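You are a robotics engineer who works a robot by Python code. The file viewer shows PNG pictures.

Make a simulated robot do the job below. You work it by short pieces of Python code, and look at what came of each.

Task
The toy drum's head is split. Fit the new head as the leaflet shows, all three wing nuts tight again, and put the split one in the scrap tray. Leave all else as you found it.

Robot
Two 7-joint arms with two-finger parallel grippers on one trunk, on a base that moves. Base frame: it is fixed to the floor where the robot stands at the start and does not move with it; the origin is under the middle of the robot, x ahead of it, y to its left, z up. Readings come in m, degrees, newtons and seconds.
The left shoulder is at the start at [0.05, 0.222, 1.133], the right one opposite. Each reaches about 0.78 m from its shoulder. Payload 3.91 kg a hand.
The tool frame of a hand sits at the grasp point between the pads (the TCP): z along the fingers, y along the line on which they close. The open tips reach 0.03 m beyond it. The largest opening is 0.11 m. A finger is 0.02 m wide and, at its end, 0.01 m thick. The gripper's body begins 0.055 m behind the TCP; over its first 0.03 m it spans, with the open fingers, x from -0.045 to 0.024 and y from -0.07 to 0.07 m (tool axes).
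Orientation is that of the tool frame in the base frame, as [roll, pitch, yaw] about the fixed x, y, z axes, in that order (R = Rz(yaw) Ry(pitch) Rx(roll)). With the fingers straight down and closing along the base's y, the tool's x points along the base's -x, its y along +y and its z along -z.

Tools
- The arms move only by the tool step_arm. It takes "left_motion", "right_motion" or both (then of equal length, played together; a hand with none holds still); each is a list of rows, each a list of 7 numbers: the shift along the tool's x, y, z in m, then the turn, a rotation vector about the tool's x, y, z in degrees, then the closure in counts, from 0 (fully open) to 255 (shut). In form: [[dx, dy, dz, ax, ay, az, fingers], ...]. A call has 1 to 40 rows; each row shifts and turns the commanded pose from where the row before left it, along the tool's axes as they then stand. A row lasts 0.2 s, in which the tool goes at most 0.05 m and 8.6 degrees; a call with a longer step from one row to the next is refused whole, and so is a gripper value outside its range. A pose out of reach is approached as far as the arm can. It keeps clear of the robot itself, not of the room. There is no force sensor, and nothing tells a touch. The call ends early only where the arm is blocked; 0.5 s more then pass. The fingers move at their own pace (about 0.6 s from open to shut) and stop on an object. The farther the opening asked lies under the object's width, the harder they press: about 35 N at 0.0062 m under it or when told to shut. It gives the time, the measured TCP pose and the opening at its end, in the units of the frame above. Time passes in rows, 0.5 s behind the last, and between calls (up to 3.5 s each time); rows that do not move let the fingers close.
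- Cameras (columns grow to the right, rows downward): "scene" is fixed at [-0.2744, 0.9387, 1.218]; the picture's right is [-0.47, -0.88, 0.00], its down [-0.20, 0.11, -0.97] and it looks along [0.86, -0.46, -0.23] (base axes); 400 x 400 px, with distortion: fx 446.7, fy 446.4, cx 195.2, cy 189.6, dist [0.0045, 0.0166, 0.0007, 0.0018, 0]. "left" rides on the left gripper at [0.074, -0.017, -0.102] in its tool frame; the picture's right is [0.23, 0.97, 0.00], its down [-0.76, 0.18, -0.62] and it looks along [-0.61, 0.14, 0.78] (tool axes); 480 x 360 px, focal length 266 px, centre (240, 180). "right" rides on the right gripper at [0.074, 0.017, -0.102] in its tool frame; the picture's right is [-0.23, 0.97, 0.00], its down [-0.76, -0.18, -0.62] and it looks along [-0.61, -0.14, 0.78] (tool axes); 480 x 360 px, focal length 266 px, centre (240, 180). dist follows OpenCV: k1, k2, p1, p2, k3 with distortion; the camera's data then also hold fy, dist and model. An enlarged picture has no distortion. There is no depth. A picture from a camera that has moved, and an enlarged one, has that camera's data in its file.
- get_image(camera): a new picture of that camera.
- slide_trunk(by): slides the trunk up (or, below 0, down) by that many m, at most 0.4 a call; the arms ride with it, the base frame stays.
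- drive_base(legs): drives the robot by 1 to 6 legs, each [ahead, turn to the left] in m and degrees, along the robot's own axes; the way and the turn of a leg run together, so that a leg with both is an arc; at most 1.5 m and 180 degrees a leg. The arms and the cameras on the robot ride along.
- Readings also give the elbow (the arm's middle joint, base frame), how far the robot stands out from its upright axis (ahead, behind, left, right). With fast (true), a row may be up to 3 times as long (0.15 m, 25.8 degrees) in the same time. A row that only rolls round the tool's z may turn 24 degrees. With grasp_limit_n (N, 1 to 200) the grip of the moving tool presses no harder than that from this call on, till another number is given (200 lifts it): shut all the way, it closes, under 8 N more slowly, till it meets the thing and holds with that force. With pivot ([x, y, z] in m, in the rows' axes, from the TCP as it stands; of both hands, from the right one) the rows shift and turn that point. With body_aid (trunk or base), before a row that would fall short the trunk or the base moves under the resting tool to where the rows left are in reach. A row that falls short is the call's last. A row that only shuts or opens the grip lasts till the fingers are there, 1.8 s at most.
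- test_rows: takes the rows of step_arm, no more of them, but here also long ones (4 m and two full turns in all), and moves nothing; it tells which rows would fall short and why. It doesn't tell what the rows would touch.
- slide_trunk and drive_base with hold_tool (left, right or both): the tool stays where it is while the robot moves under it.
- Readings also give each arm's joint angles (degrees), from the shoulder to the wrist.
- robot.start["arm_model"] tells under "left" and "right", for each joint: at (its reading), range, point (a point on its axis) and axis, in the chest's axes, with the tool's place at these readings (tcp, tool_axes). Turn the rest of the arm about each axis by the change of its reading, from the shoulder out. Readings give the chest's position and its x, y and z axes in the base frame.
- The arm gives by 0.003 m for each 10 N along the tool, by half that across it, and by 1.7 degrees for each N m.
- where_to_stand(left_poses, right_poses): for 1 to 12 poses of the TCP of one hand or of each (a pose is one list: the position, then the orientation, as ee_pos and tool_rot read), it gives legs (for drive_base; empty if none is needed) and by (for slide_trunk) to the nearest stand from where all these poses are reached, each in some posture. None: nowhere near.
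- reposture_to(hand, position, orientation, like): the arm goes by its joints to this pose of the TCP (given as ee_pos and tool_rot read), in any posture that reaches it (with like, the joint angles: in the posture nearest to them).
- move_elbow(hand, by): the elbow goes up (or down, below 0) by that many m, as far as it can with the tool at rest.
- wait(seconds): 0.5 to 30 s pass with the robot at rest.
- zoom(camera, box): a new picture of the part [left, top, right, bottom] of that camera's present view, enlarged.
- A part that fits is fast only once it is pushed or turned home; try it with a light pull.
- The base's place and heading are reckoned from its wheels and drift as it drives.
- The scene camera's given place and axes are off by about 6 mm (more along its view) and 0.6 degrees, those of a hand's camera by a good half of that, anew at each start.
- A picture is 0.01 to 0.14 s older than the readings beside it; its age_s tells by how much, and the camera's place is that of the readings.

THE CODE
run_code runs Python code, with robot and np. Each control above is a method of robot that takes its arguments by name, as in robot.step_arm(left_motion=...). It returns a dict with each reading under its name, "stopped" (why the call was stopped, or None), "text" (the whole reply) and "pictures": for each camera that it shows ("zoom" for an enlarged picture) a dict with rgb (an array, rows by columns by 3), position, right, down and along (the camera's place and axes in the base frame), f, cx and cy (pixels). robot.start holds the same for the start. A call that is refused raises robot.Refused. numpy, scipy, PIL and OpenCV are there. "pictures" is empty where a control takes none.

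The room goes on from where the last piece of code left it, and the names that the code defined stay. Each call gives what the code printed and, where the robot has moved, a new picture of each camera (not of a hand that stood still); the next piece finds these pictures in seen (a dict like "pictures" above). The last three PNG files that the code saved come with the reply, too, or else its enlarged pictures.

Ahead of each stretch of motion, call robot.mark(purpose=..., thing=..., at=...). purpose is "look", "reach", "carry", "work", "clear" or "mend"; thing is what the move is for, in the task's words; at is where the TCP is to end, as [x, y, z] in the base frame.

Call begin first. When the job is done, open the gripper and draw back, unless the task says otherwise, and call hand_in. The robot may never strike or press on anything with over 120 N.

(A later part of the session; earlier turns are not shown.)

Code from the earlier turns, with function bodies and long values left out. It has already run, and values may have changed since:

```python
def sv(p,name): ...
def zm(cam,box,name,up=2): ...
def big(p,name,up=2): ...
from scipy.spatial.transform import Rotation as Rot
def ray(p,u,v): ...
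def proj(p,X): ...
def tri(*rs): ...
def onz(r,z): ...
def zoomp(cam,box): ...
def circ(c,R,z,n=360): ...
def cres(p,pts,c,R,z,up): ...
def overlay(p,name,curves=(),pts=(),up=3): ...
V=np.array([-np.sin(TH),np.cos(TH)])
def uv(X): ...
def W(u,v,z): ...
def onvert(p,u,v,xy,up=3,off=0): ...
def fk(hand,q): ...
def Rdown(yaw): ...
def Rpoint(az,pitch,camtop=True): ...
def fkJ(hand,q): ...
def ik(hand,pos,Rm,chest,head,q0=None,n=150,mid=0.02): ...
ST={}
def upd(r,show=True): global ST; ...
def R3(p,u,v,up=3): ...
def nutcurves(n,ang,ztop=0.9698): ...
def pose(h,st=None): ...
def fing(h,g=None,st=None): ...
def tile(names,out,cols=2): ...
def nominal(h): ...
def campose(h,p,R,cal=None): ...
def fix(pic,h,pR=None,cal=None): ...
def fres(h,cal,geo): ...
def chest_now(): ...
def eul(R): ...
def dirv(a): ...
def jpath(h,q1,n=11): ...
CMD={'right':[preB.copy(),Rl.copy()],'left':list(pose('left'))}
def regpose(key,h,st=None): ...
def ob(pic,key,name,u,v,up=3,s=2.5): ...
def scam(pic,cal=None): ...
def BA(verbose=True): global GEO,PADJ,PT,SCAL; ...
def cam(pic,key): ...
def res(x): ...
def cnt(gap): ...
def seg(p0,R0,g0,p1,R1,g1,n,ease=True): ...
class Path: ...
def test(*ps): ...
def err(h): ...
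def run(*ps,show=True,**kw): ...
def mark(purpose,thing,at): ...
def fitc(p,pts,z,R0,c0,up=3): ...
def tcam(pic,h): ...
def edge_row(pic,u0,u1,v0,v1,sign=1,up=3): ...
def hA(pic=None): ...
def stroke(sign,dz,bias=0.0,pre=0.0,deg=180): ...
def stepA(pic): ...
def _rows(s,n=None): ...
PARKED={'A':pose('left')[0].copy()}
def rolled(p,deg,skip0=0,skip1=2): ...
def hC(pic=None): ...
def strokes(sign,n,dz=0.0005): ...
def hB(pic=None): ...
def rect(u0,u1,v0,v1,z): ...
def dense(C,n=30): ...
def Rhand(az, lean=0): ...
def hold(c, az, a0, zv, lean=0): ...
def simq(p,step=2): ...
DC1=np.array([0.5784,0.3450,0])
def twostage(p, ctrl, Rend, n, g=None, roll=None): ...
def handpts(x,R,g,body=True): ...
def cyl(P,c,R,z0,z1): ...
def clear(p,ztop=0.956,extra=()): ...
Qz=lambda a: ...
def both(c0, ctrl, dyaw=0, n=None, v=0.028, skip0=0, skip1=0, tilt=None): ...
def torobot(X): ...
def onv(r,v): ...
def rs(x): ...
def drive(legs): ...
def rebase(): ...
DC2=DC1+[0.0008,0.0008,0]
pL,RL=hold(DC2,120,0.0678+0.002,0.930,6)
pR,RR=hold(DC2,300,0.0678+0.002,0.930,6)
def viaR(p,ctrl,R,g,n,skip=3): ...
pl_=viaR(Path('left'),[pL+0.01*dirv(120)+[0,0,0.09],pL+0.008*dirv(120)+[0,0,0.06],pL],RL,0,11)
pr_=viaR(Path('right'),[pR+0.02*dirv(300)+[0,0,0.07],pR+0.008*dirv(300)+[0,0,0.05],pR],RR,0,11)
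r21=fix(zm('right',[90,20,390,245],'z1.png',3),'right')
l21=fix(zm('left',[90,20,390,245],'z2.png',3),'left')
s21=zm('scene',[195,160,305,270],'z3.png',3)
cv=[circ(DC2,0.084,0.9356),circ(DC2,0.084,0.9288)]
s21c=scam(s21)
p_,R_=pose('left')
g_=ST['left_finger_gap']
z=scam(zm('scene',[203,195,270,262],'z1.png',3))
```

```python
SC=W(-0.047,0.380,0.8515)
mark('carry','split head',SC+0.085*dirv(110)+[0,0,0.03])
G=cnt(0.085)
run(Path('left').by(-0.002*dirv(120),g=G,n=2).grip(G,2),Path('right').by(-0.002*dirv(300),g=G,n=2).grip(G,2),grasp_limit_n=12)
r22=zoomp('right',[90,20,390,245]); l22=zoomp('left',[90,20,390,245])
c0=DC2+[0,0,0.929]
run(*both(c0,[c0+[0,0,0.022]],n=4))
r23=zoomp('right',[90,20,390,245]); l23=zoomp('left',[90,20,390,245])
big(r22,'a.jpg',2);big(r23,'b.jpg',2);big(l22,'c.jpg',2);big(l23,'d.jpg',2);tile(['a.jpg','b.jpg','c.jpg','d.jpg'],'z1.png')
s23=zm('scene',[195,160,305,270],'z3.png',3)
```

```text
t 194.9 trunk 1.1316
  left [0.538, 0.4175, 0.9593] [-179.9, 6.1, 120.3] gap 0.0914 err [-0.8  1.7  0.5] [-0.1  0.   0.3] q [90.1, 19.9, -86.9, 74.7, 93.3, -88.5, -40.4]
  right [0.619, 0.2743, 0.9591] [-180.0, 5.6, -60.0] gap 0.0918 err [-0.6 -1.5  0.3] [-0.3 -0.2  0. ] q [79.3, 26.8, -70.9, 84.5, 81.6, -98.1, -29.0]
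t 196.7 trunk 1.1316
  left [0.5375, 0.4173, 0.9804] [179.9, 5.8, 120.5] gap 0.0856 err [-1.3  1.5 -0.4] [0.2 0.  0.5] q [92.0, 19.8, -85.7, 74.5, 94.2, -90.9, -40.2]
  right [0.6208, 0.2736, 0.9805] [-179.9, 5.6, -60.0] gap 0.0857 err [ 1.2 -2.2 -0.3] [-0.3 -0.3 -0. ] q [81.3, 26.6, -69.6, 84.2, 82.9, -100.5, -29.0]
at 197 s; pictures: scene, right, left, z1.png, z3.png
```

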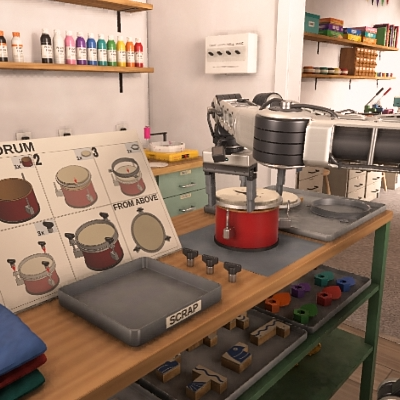

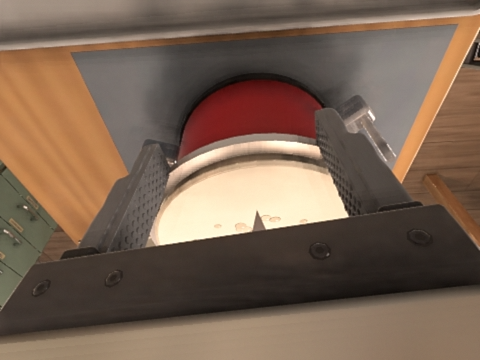

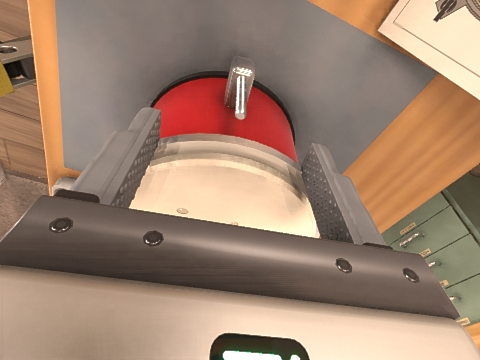

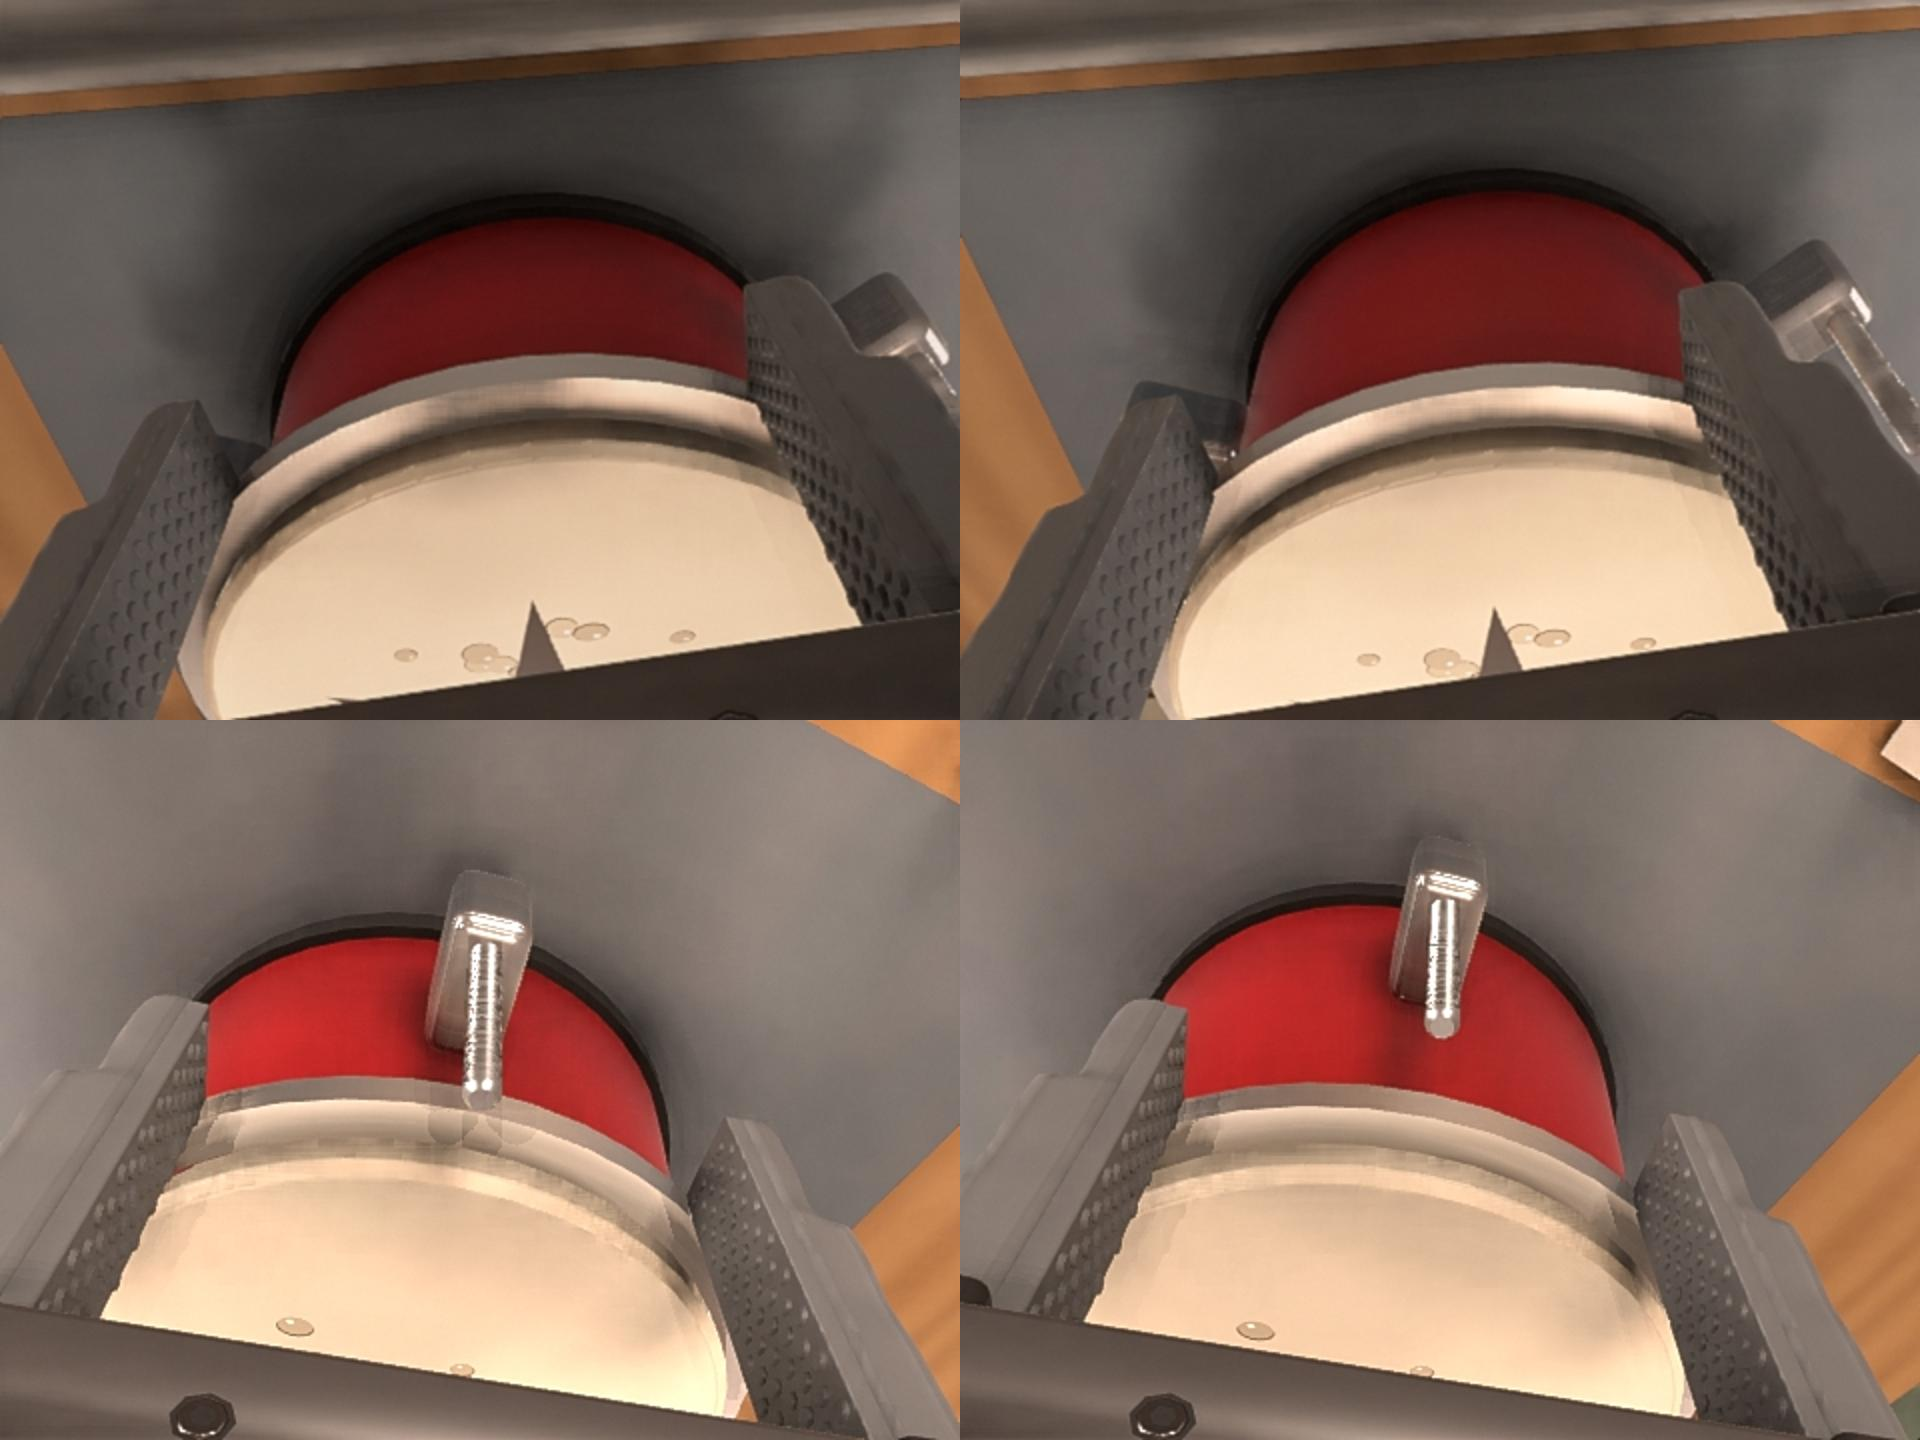

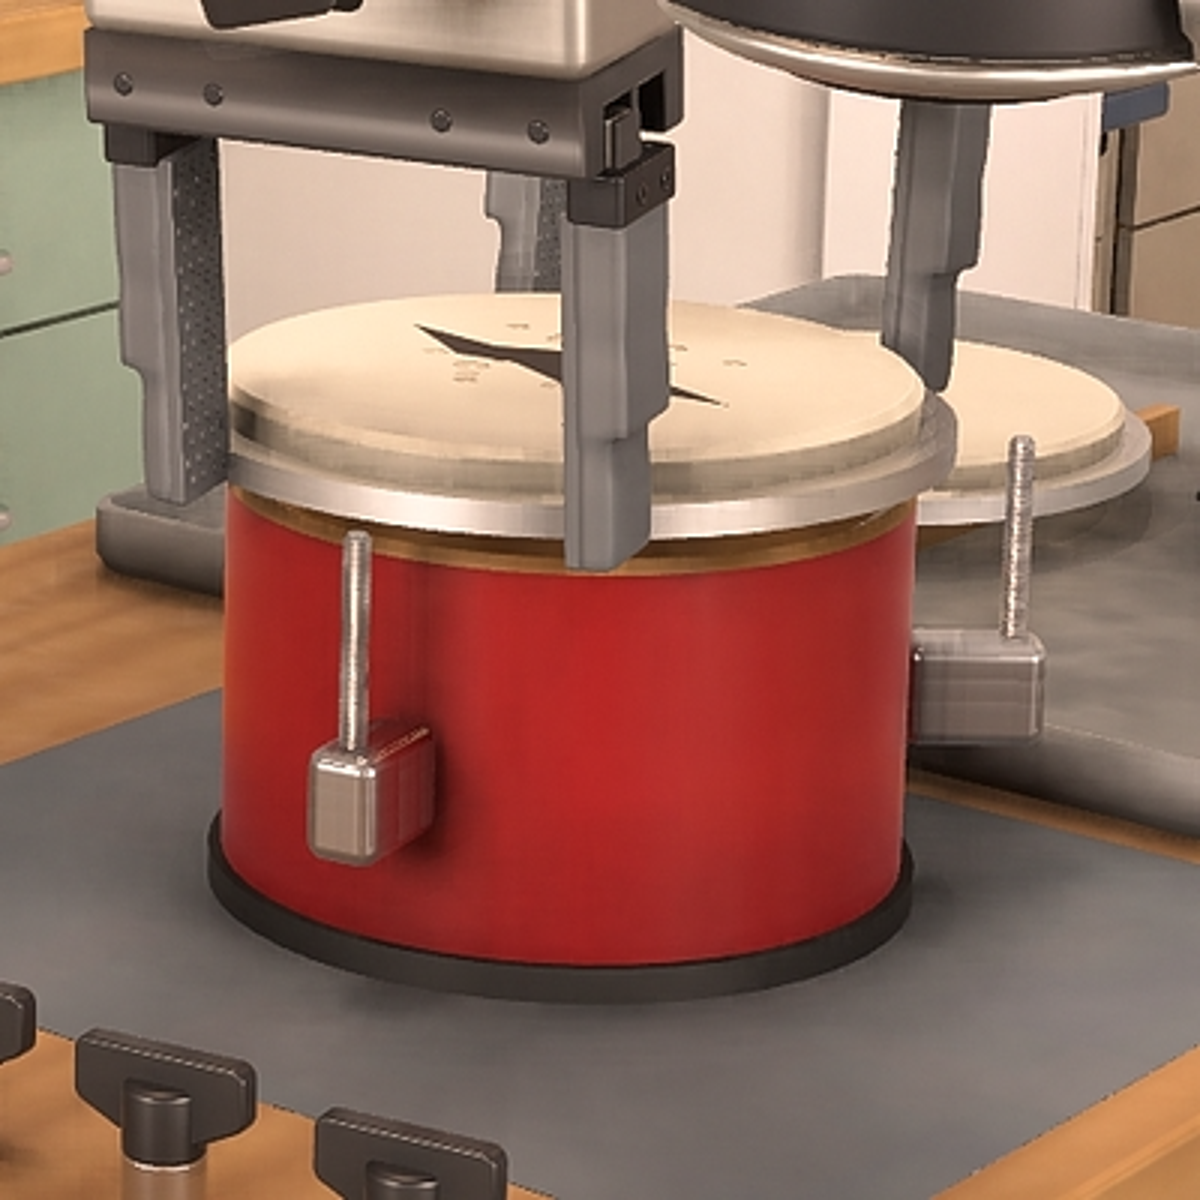

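```python
regpose('R23','right');regpose('L23','left')
c1=c0+[0,0,0.022]
run(*both(c1,[c1+[0,0,0.026]],n=3),show=False)
sh=zoomp('scene',[195,160,305,270]); rsh=fix(zoomp('right',[90,0,390,225]),'right'); lsh=fix(zoomp('left',[90,0,390,225]),'left')
big(sh,'z3.png',2)
drive([[0,75.5],[0.175,0],[0,-69]])
rebase()
r24=zoomp('right',[90,20,390,245]); l24=zoomp('left',[90,20,390,245])
big(r23,'a.jpg',2);big(r24,'b.jpg',2);big(l23,'c.jpg',2);big(l24,'d.jpg',2);tile(['a.jpg','b.jpg','c.jpg','d.jpg'],'z1.png')
```

```text
stopped None base [0.0893, 0.2276, 41.9] [-0.4998  0.057 ] t 234.7 chest [0.0885, 0.2294, 1.129]
  right [0.5327, 0.4871, 1.0066] [180.0, 5.3, -53.7] gap 0.0856 err [ 4.8 -0.6 -0.2] [-0.6 -0.4 -0.1]
  left [0.4328, 0.6222, 1.0071] [180.0, 5.8, 126.7] gap 0.0856 err [0.9 4.3 0.3] [0.2 0.1 0.3]
rebased [(array([ 1.9, -2.5, -0.2]), array([-0.6, -0.4, -0.2])), (array([-1.8,  2.6,  0.3]), array([0.2, 0.1, 0.2]))]
at 235 s; pictures: scene, right, left, z3.png, z1.png
```

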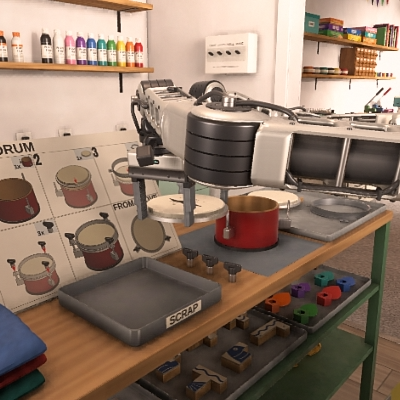

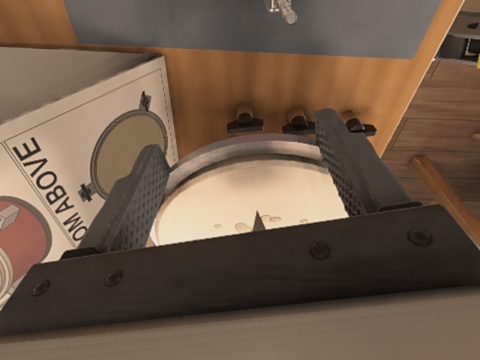

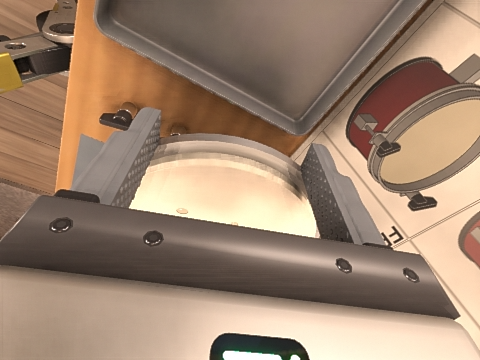

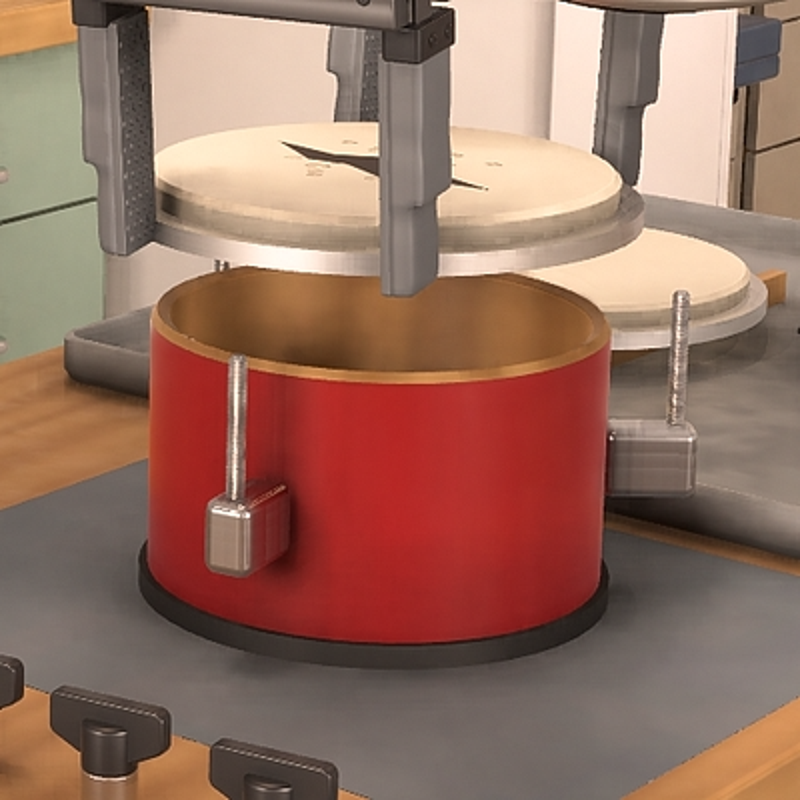

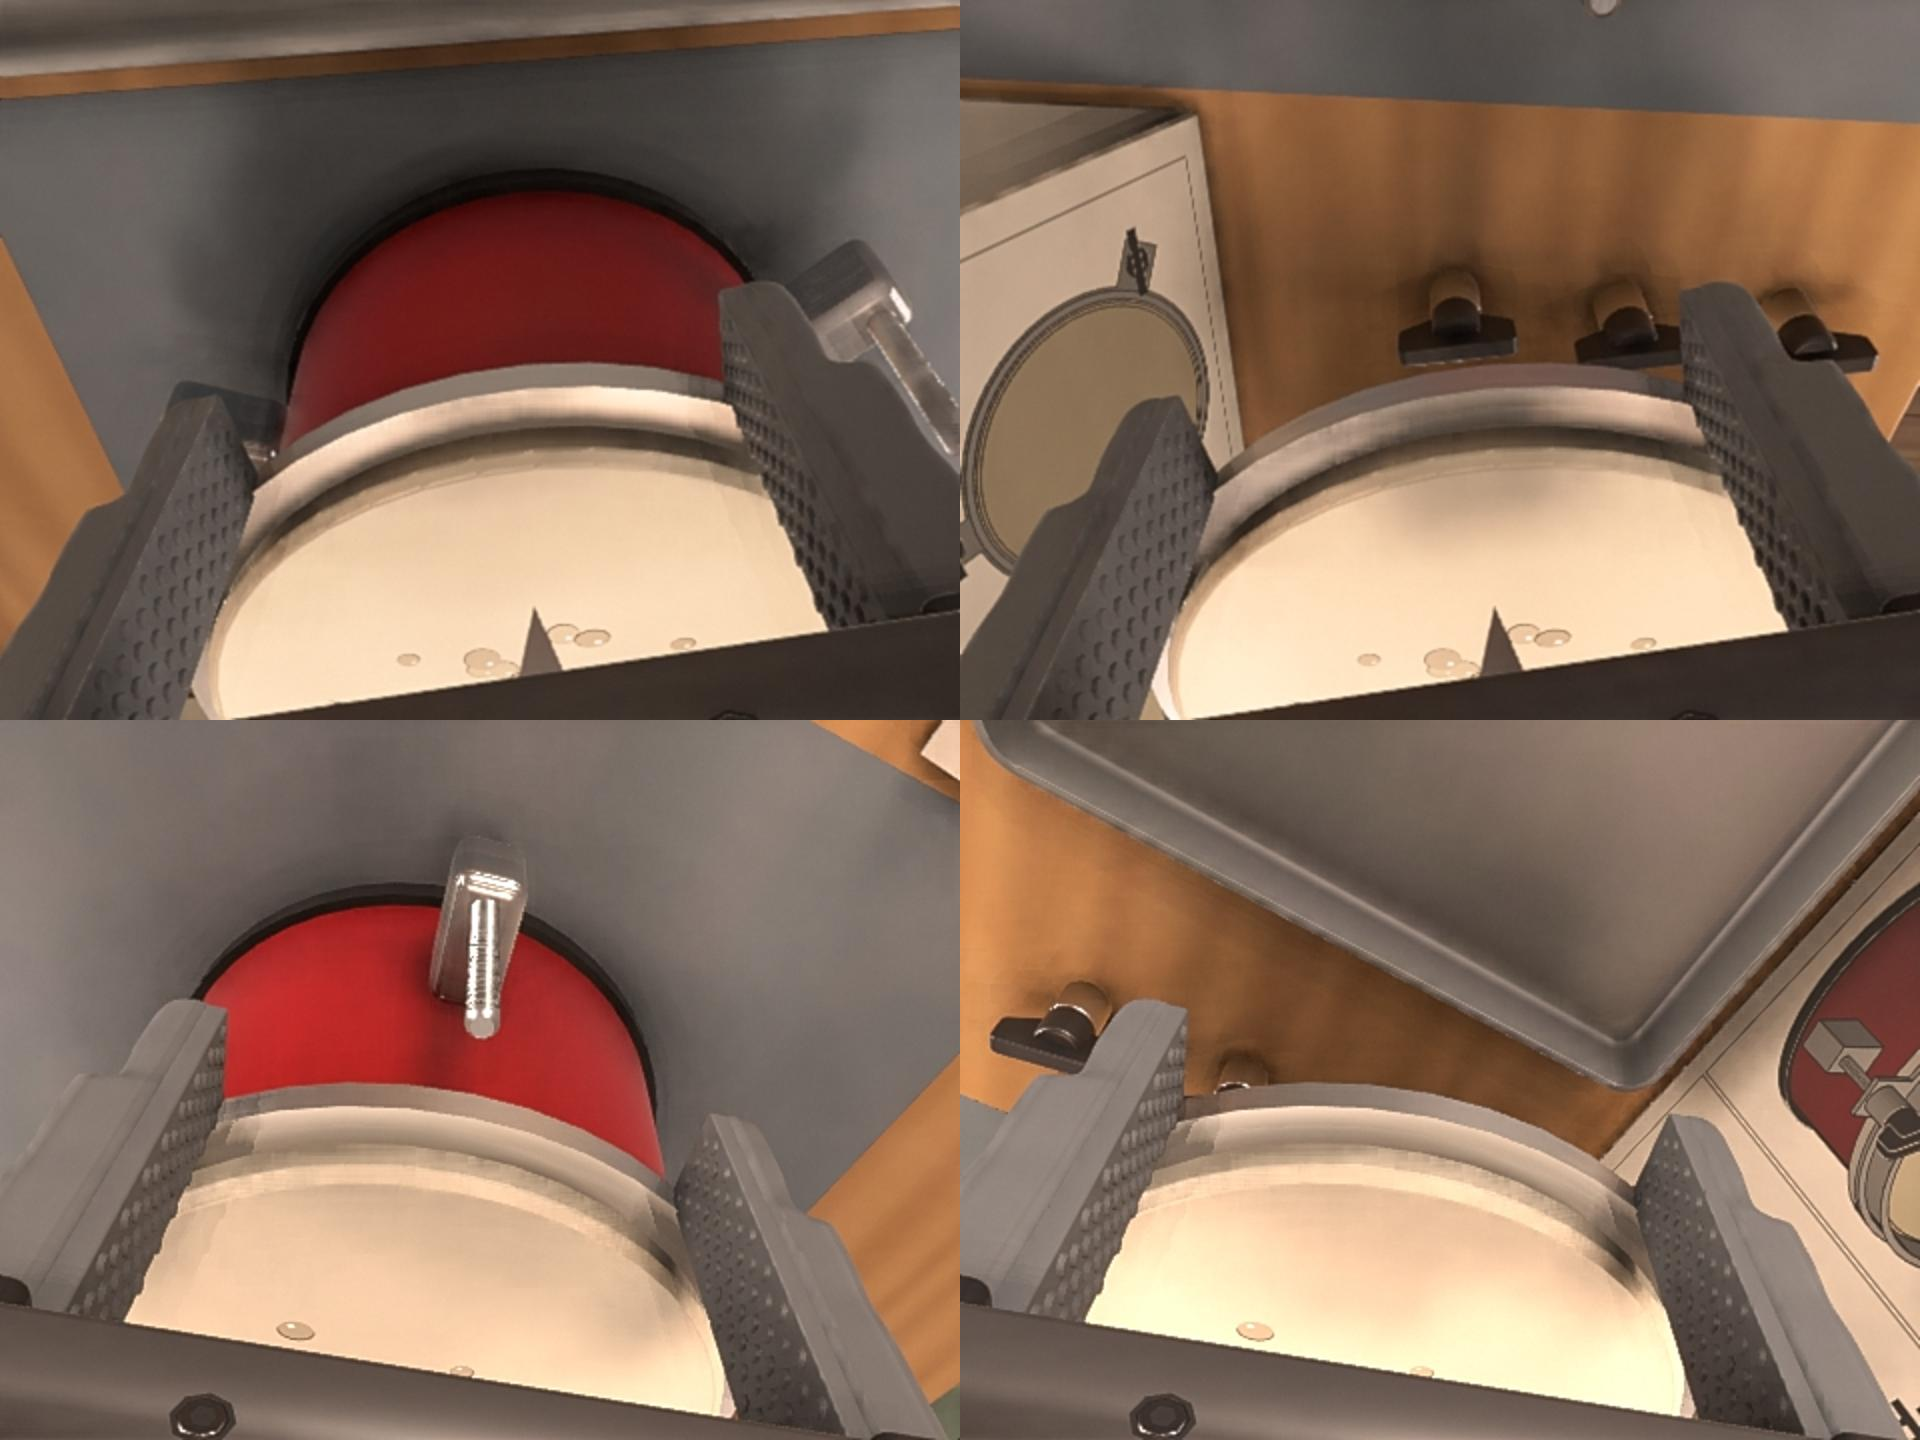

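```python
l25=fix(robot.get_image(camera='left')['pictures']['left'],'left'); r25=fix(robot.get_image(camera='right')['pictures']['right'],'right')
l25z=fix(zoomp('left',[85,0,385,225]),'left')
overlay(l25z,'z1.png',[dense(rect(-0.1505,0.0565,0.2765,0.4835,0.8746))],[np.r_[PARKED[k][:2],0.8845] for k in 'ABC'])
overlay(r25,'z2.png',[circ(DC1+0.098*dirv(120),0.002,0.9524,20)],[np.r_[PARKED[k][:2],0.8845] for k in 'ABC'])
```

```text
at 235 s; pictures: z1.png, z2.png
```

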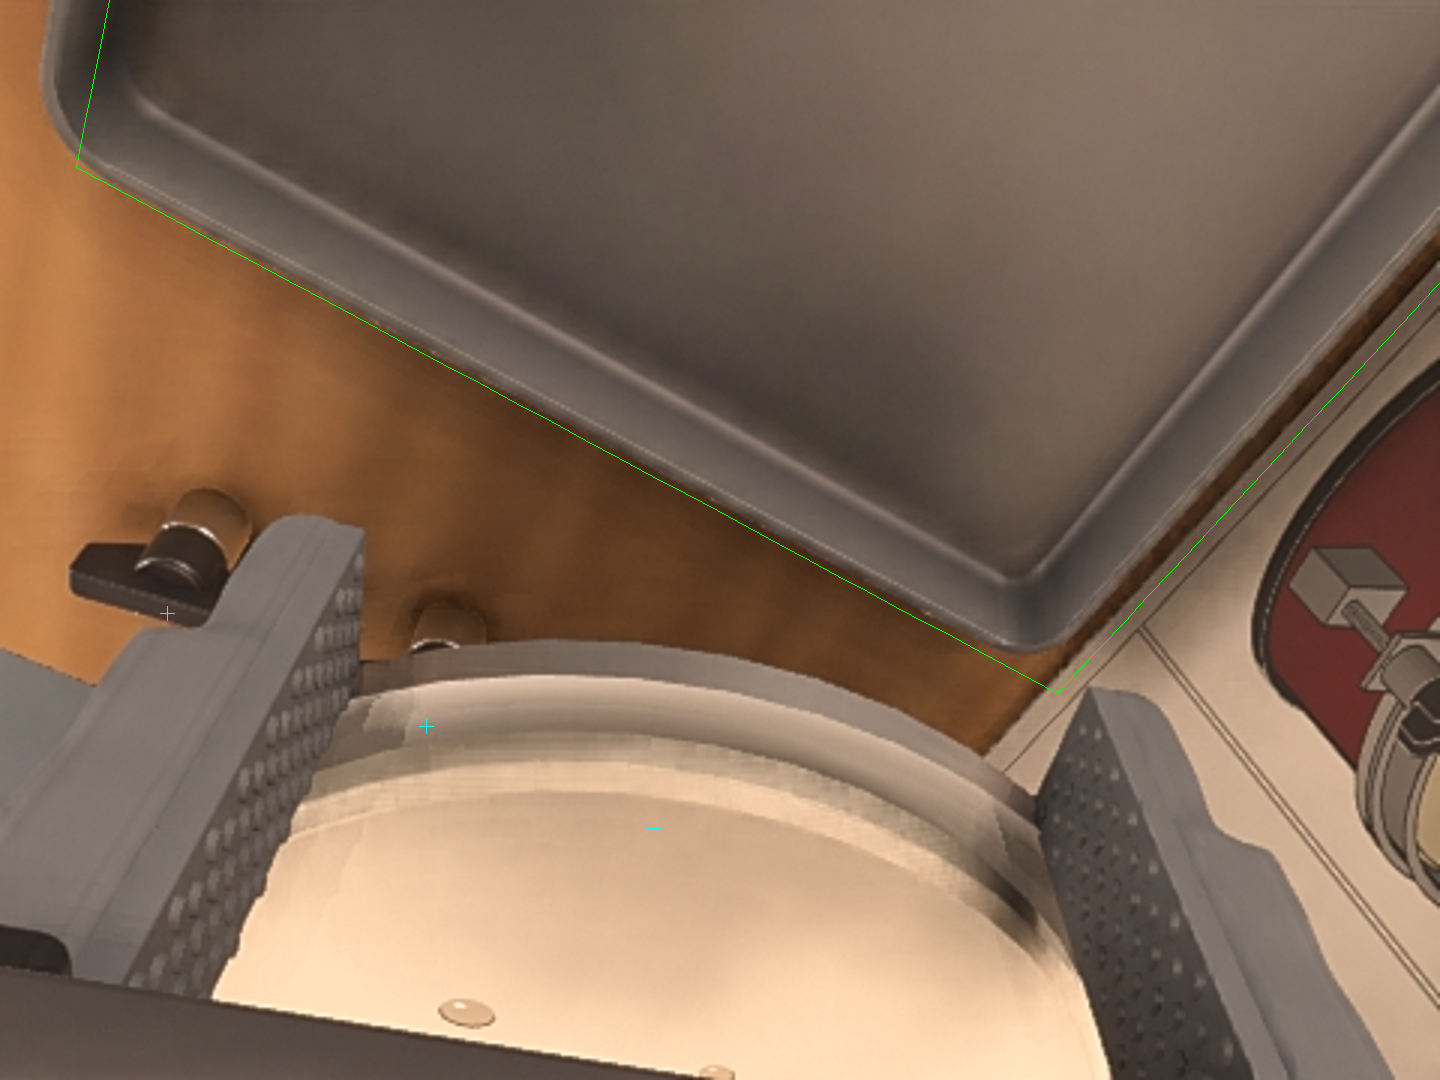

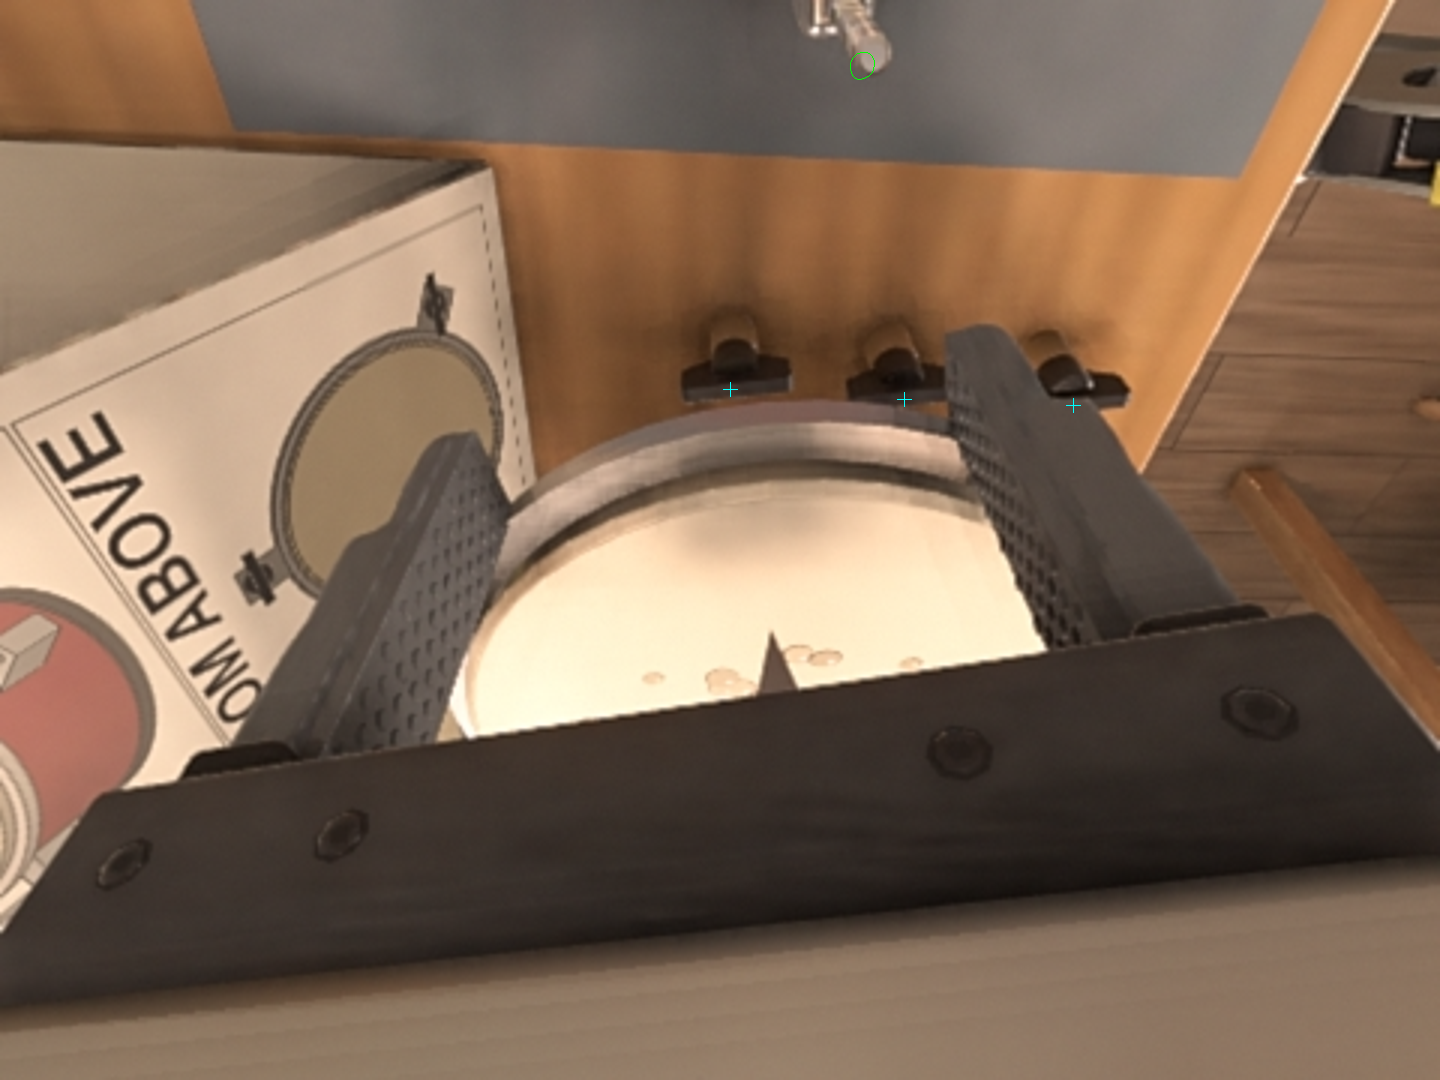

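```python
print('right',[uv(onz(R3(l25z,*q),0.8746)) for q in [(100,172),(500,388),(990,645)]])
print('far',[uv(onz(R3(l25z,*q),0.8746)) for q in [(1085,625),(1250,440),(1438,225)]])
print('near',[uv(onz(R3(l25z,*q),0.8746)) for q in [(47,0),(40,70)]])
SC=W(-0.0545,0.3805,0.8515)
cm=0.5*(CMD['left'][0]+CMD['right'][0]); cm[2]=0.929+0.048
az=np.degrees(np.arctan2(*(CMD['left'][0]-CMD['right'][0])[[1,0]]));print(cm,az)
pl_,pr_=both(cm,[np.r_[SC[:2],cm[2]],np.r_[SC[:2],0.94],SC+[0,0,0.034]],110-az,n=12,skip1=3)
simq(pl_,11);simq(pr_,11);test(pl_,pr_)
run(pl_,pr_)
l26=fix(robot.get_image(camera='left')['pictures']['left'],'left'); r26=fix(robot.get_image(camera='right')['pictures']['right'],'right')
cv=[dense(rect(-0.0545-0.1035,-0.0545+0.1035,0.3805-0.1035,0.3805+0.1035,0.8746))]
overlay(l26,'z1.png',cv);overlay(r26,'z2.png',cv); s26=zm('scene',[50,215,230,395],'z3.png',3)
```

```text
right [array([-0.147 ,  0.2778]), array([-0.0757,  0.2776]), array([0.0361, 0.279 ])]
far [array([0.05  , 0.2932]), array([0.0495, 0.3403]), array([0.0485, 0.3834])]
near [array([-0.1588,  0.2986]), array([-0.1581,  0.2882])]
[0.4827 0.5546 0.977 ] 126.50000000000001
0 [ 94.  20. -83.  72.  95. -94. -44.] 0.0 tip [0.432 0.628 0.977] r 0.318 cam [0.376 0.709 1.107] elb [0.136 0.68  1.151]
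11 [ 82.  31. -81.  63.  88. -91. -81.] 0.0 tip [0.37  0.757 0.885] r 0.461 cam [0.337 0.85  1.016] elb [0.083 0.705 1.097]
0 [  86.   25.  -71.   82.   87. -101.  -26.] 0.0 tip [0.521 0.5   0.977] r 0.165 cam [0.577 0.418 1.107] elb [0.552 0.204 1.116]
11 [ 83.   1. -84.  64.  82. -86.  -5.] 0.0 tip [0.424 0.611 0.885] r 0.308 cam [0.458 0.518 1.016] elb [0.485 0.306 1.096]
12 rows: every row is in reach
t 237.6 trunk 1.1338
  left [0.3665, 0.7618, 0.9166] [179.6, 5.9, 110.4] gap 0.0853 err [-2.9  1.9  1.3] [ 0.2 -0.3  0.4] q [84.8, 31.8, -86.3, 63.4, 91.4, -87.4, -80.3]
  right [0.4257, 0.6055, 0.9159] [-179.9, 5.4, -70.0] gap 0.0856 err [ 1.  -2.4  0.6] [-0.5 -0.3 -0. ] q [77.7, 0.4, -75.8, 64.9, 73.2, -91.9, -6.0]
at 238 s; pictures: scene, right, left, z1.png, z2.png, z3.png
```

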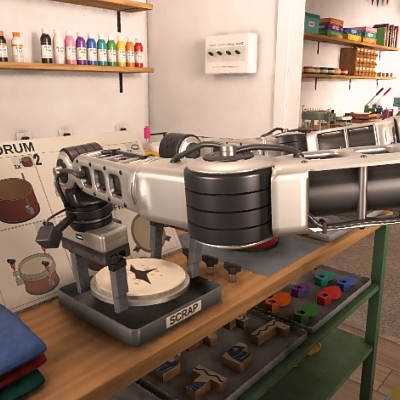

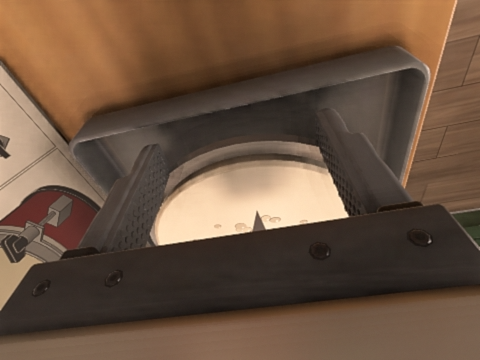

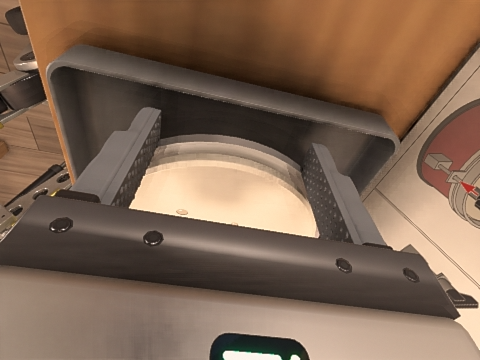

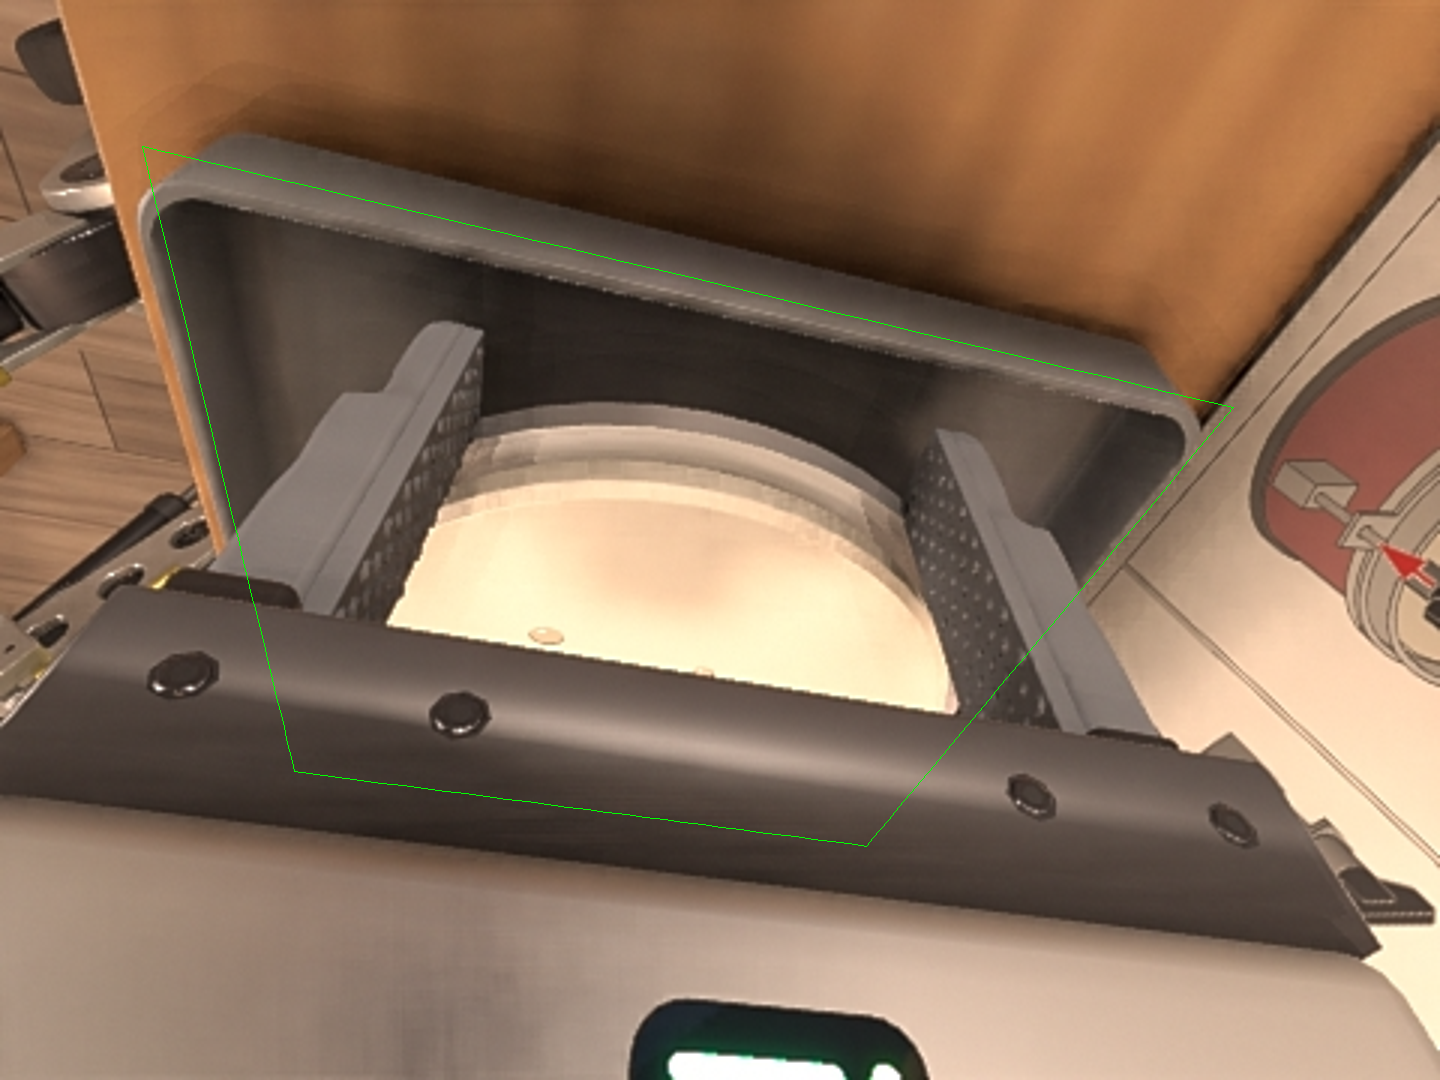

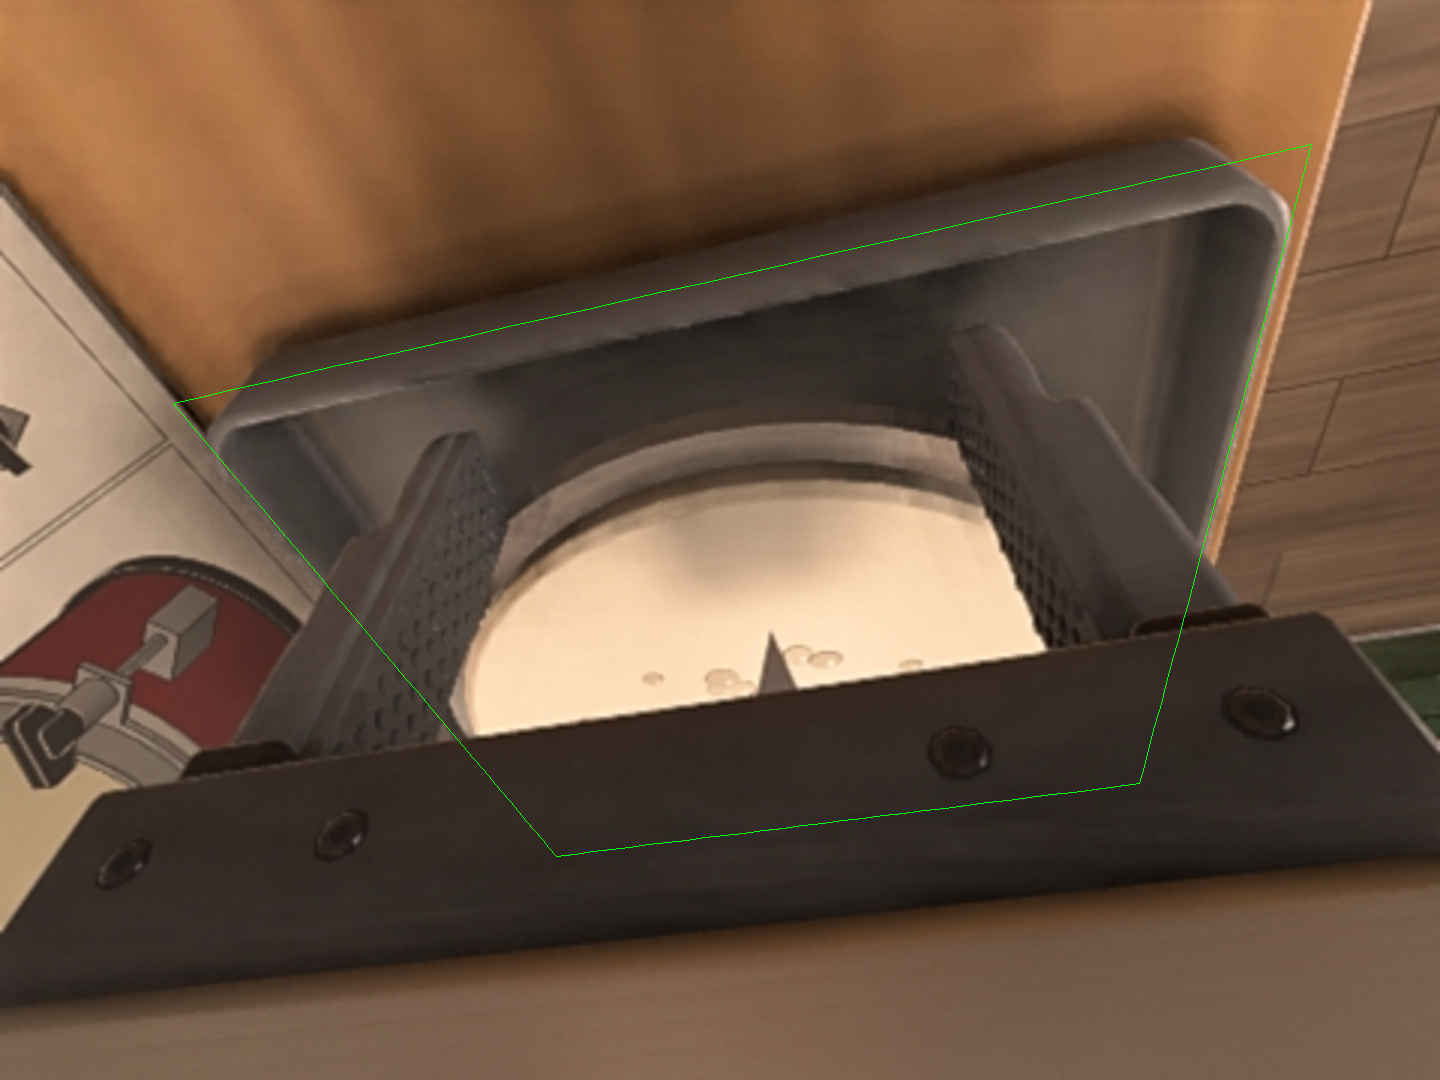

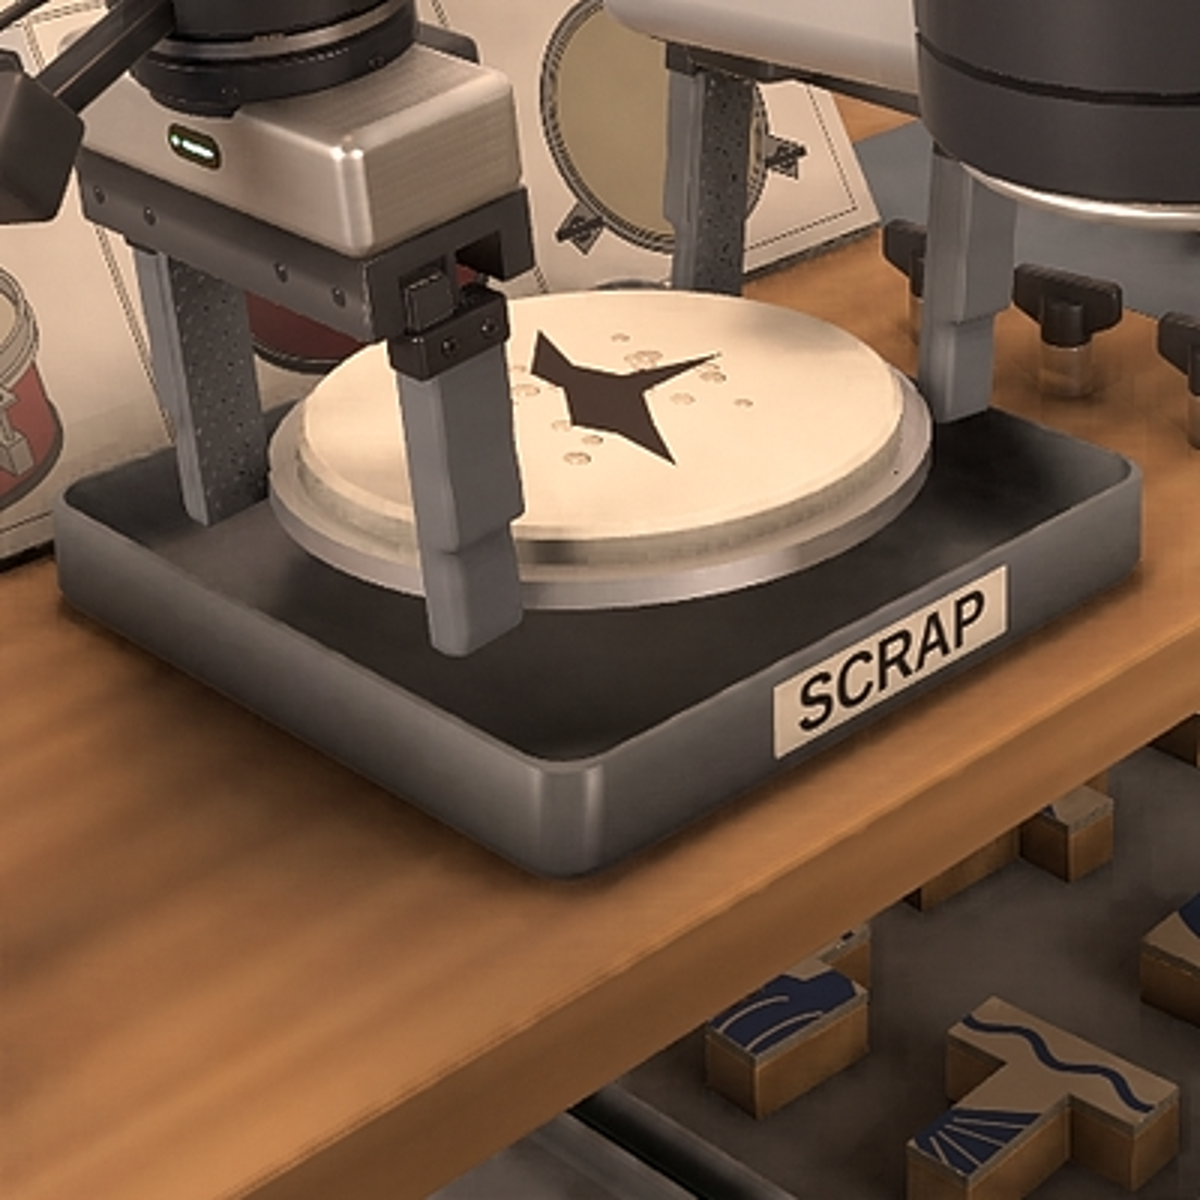

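```python
for z in (0.8746,0.877,0.879):
    vl=[uv(onz(R3(l26,*q),z))[1] for q in [(270,214),(700,311),(1140,411)]]; vr=[uv(onz(R3(r26,*q),z))[1] for q in [(300,411),(700,325),(1170,214)]]
    un=[uv(onz(R3(l26,*q),z))[0] for q in [(156,260),(200,460)]]+[uv(onz(R3(r26,*q),z))[0] for q in [(1270,260),(1215,490)]]
    uf=[uv(onz(R3(l26,*q),z))[0] for q in [(1178,470),(1090,580)]]+[uv(onz(R3(r26,*q),z))[0] for q in [(228,468),(320,575)]]
    print(z,np.round(vl,4),np.round(vr,4),'width',round(np.mean(vl)-np.mean(vr),4),np.round(un,4),np.round(uf,4),round(np.mean(uf)-np.mean(un),4))
for h in CMD:
    p_,R_=pose(h); print(h,uv(p_+R_@[0.01,0,0.03]),uv(p_+R_@[0.01,0,0.006]),(p_+R_@[0.01,0,0.03])[2])
```

```text
0.8746 [0.4773 0.478  0.4785] [0.2845 0.2848 0.2834] width 0.1937 [-0.1605 -0.1621 -0.1562 -0.1572] [0.0483 0.0492 0.049  0.0486] 0.2078
0.877 [0.4786 0.4792 0.4798] [0.2832 0.2836 0.2822] width 0.1962 [-0.159  -0.1606 -0.1547 -0.1557] [0.0462 0.047  0.0468 0.0464] 0.2041
0.879 [0.4797 0.4803 0.4808] [0.2821 0.2825 0.2811] width 0.1983 [-0.1578 -0.1593 -0.1534 -0.1545] [0.0444 0.0453 0.0449 0.0446] 0.2011
right [-0.0543  0.2899] [-0.0544  0.2876] 0.8850921034185385
left [-0.0564  0.471 ] [-0.0566  0.4735] 0.8857317173247922
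at 238 s; pictures: none, as the robot has not moved
```

```python
cs=SC+[0,0,0.034]
run(*both(cs,[cs+np.r_[0.0005*V,-0.0325]],n=4))
s27=zoomp('scene',[50,215,230,395]);big(s27,'z1.png',2)
mark('clear','split head',CMD['left'][0]+[0,0,0.12])
G=cnt(0.108)
run(Path('left').grip(G),Path('right').grip(G),show=False)
s28=zoomp('scene',[50,215,230,395]);big(s28,'z2.png',2); print(ST['left_finger_gap'],ST['right_finger_gap'])
```

```text
t 238.9 trunk 1.1339
  left [0.3667, 0.7631, 0.8855] [179.7, 5.9, 110.3] gap 0.0852 err [-2.5  2.7  2.7] [ 0.2 -0.2  0.3] q [81.6, 31.0, -86.6, 61.8, 90.0, -84.7, -81.4]
  right [0.4245, 0.6069, 0.8832] [-180.0, 5.5, -69.8] gap 0.0856 err [-0.  -1.5  0.4] [-0.5 -0.2  0.2] q [74.6, 0.2, -77.1, 63.6, 71.2, -88.8, -7.1]
0.1075 0.1078
at 239 s; pictures: scene, right, left, z1.png, z2.png
```

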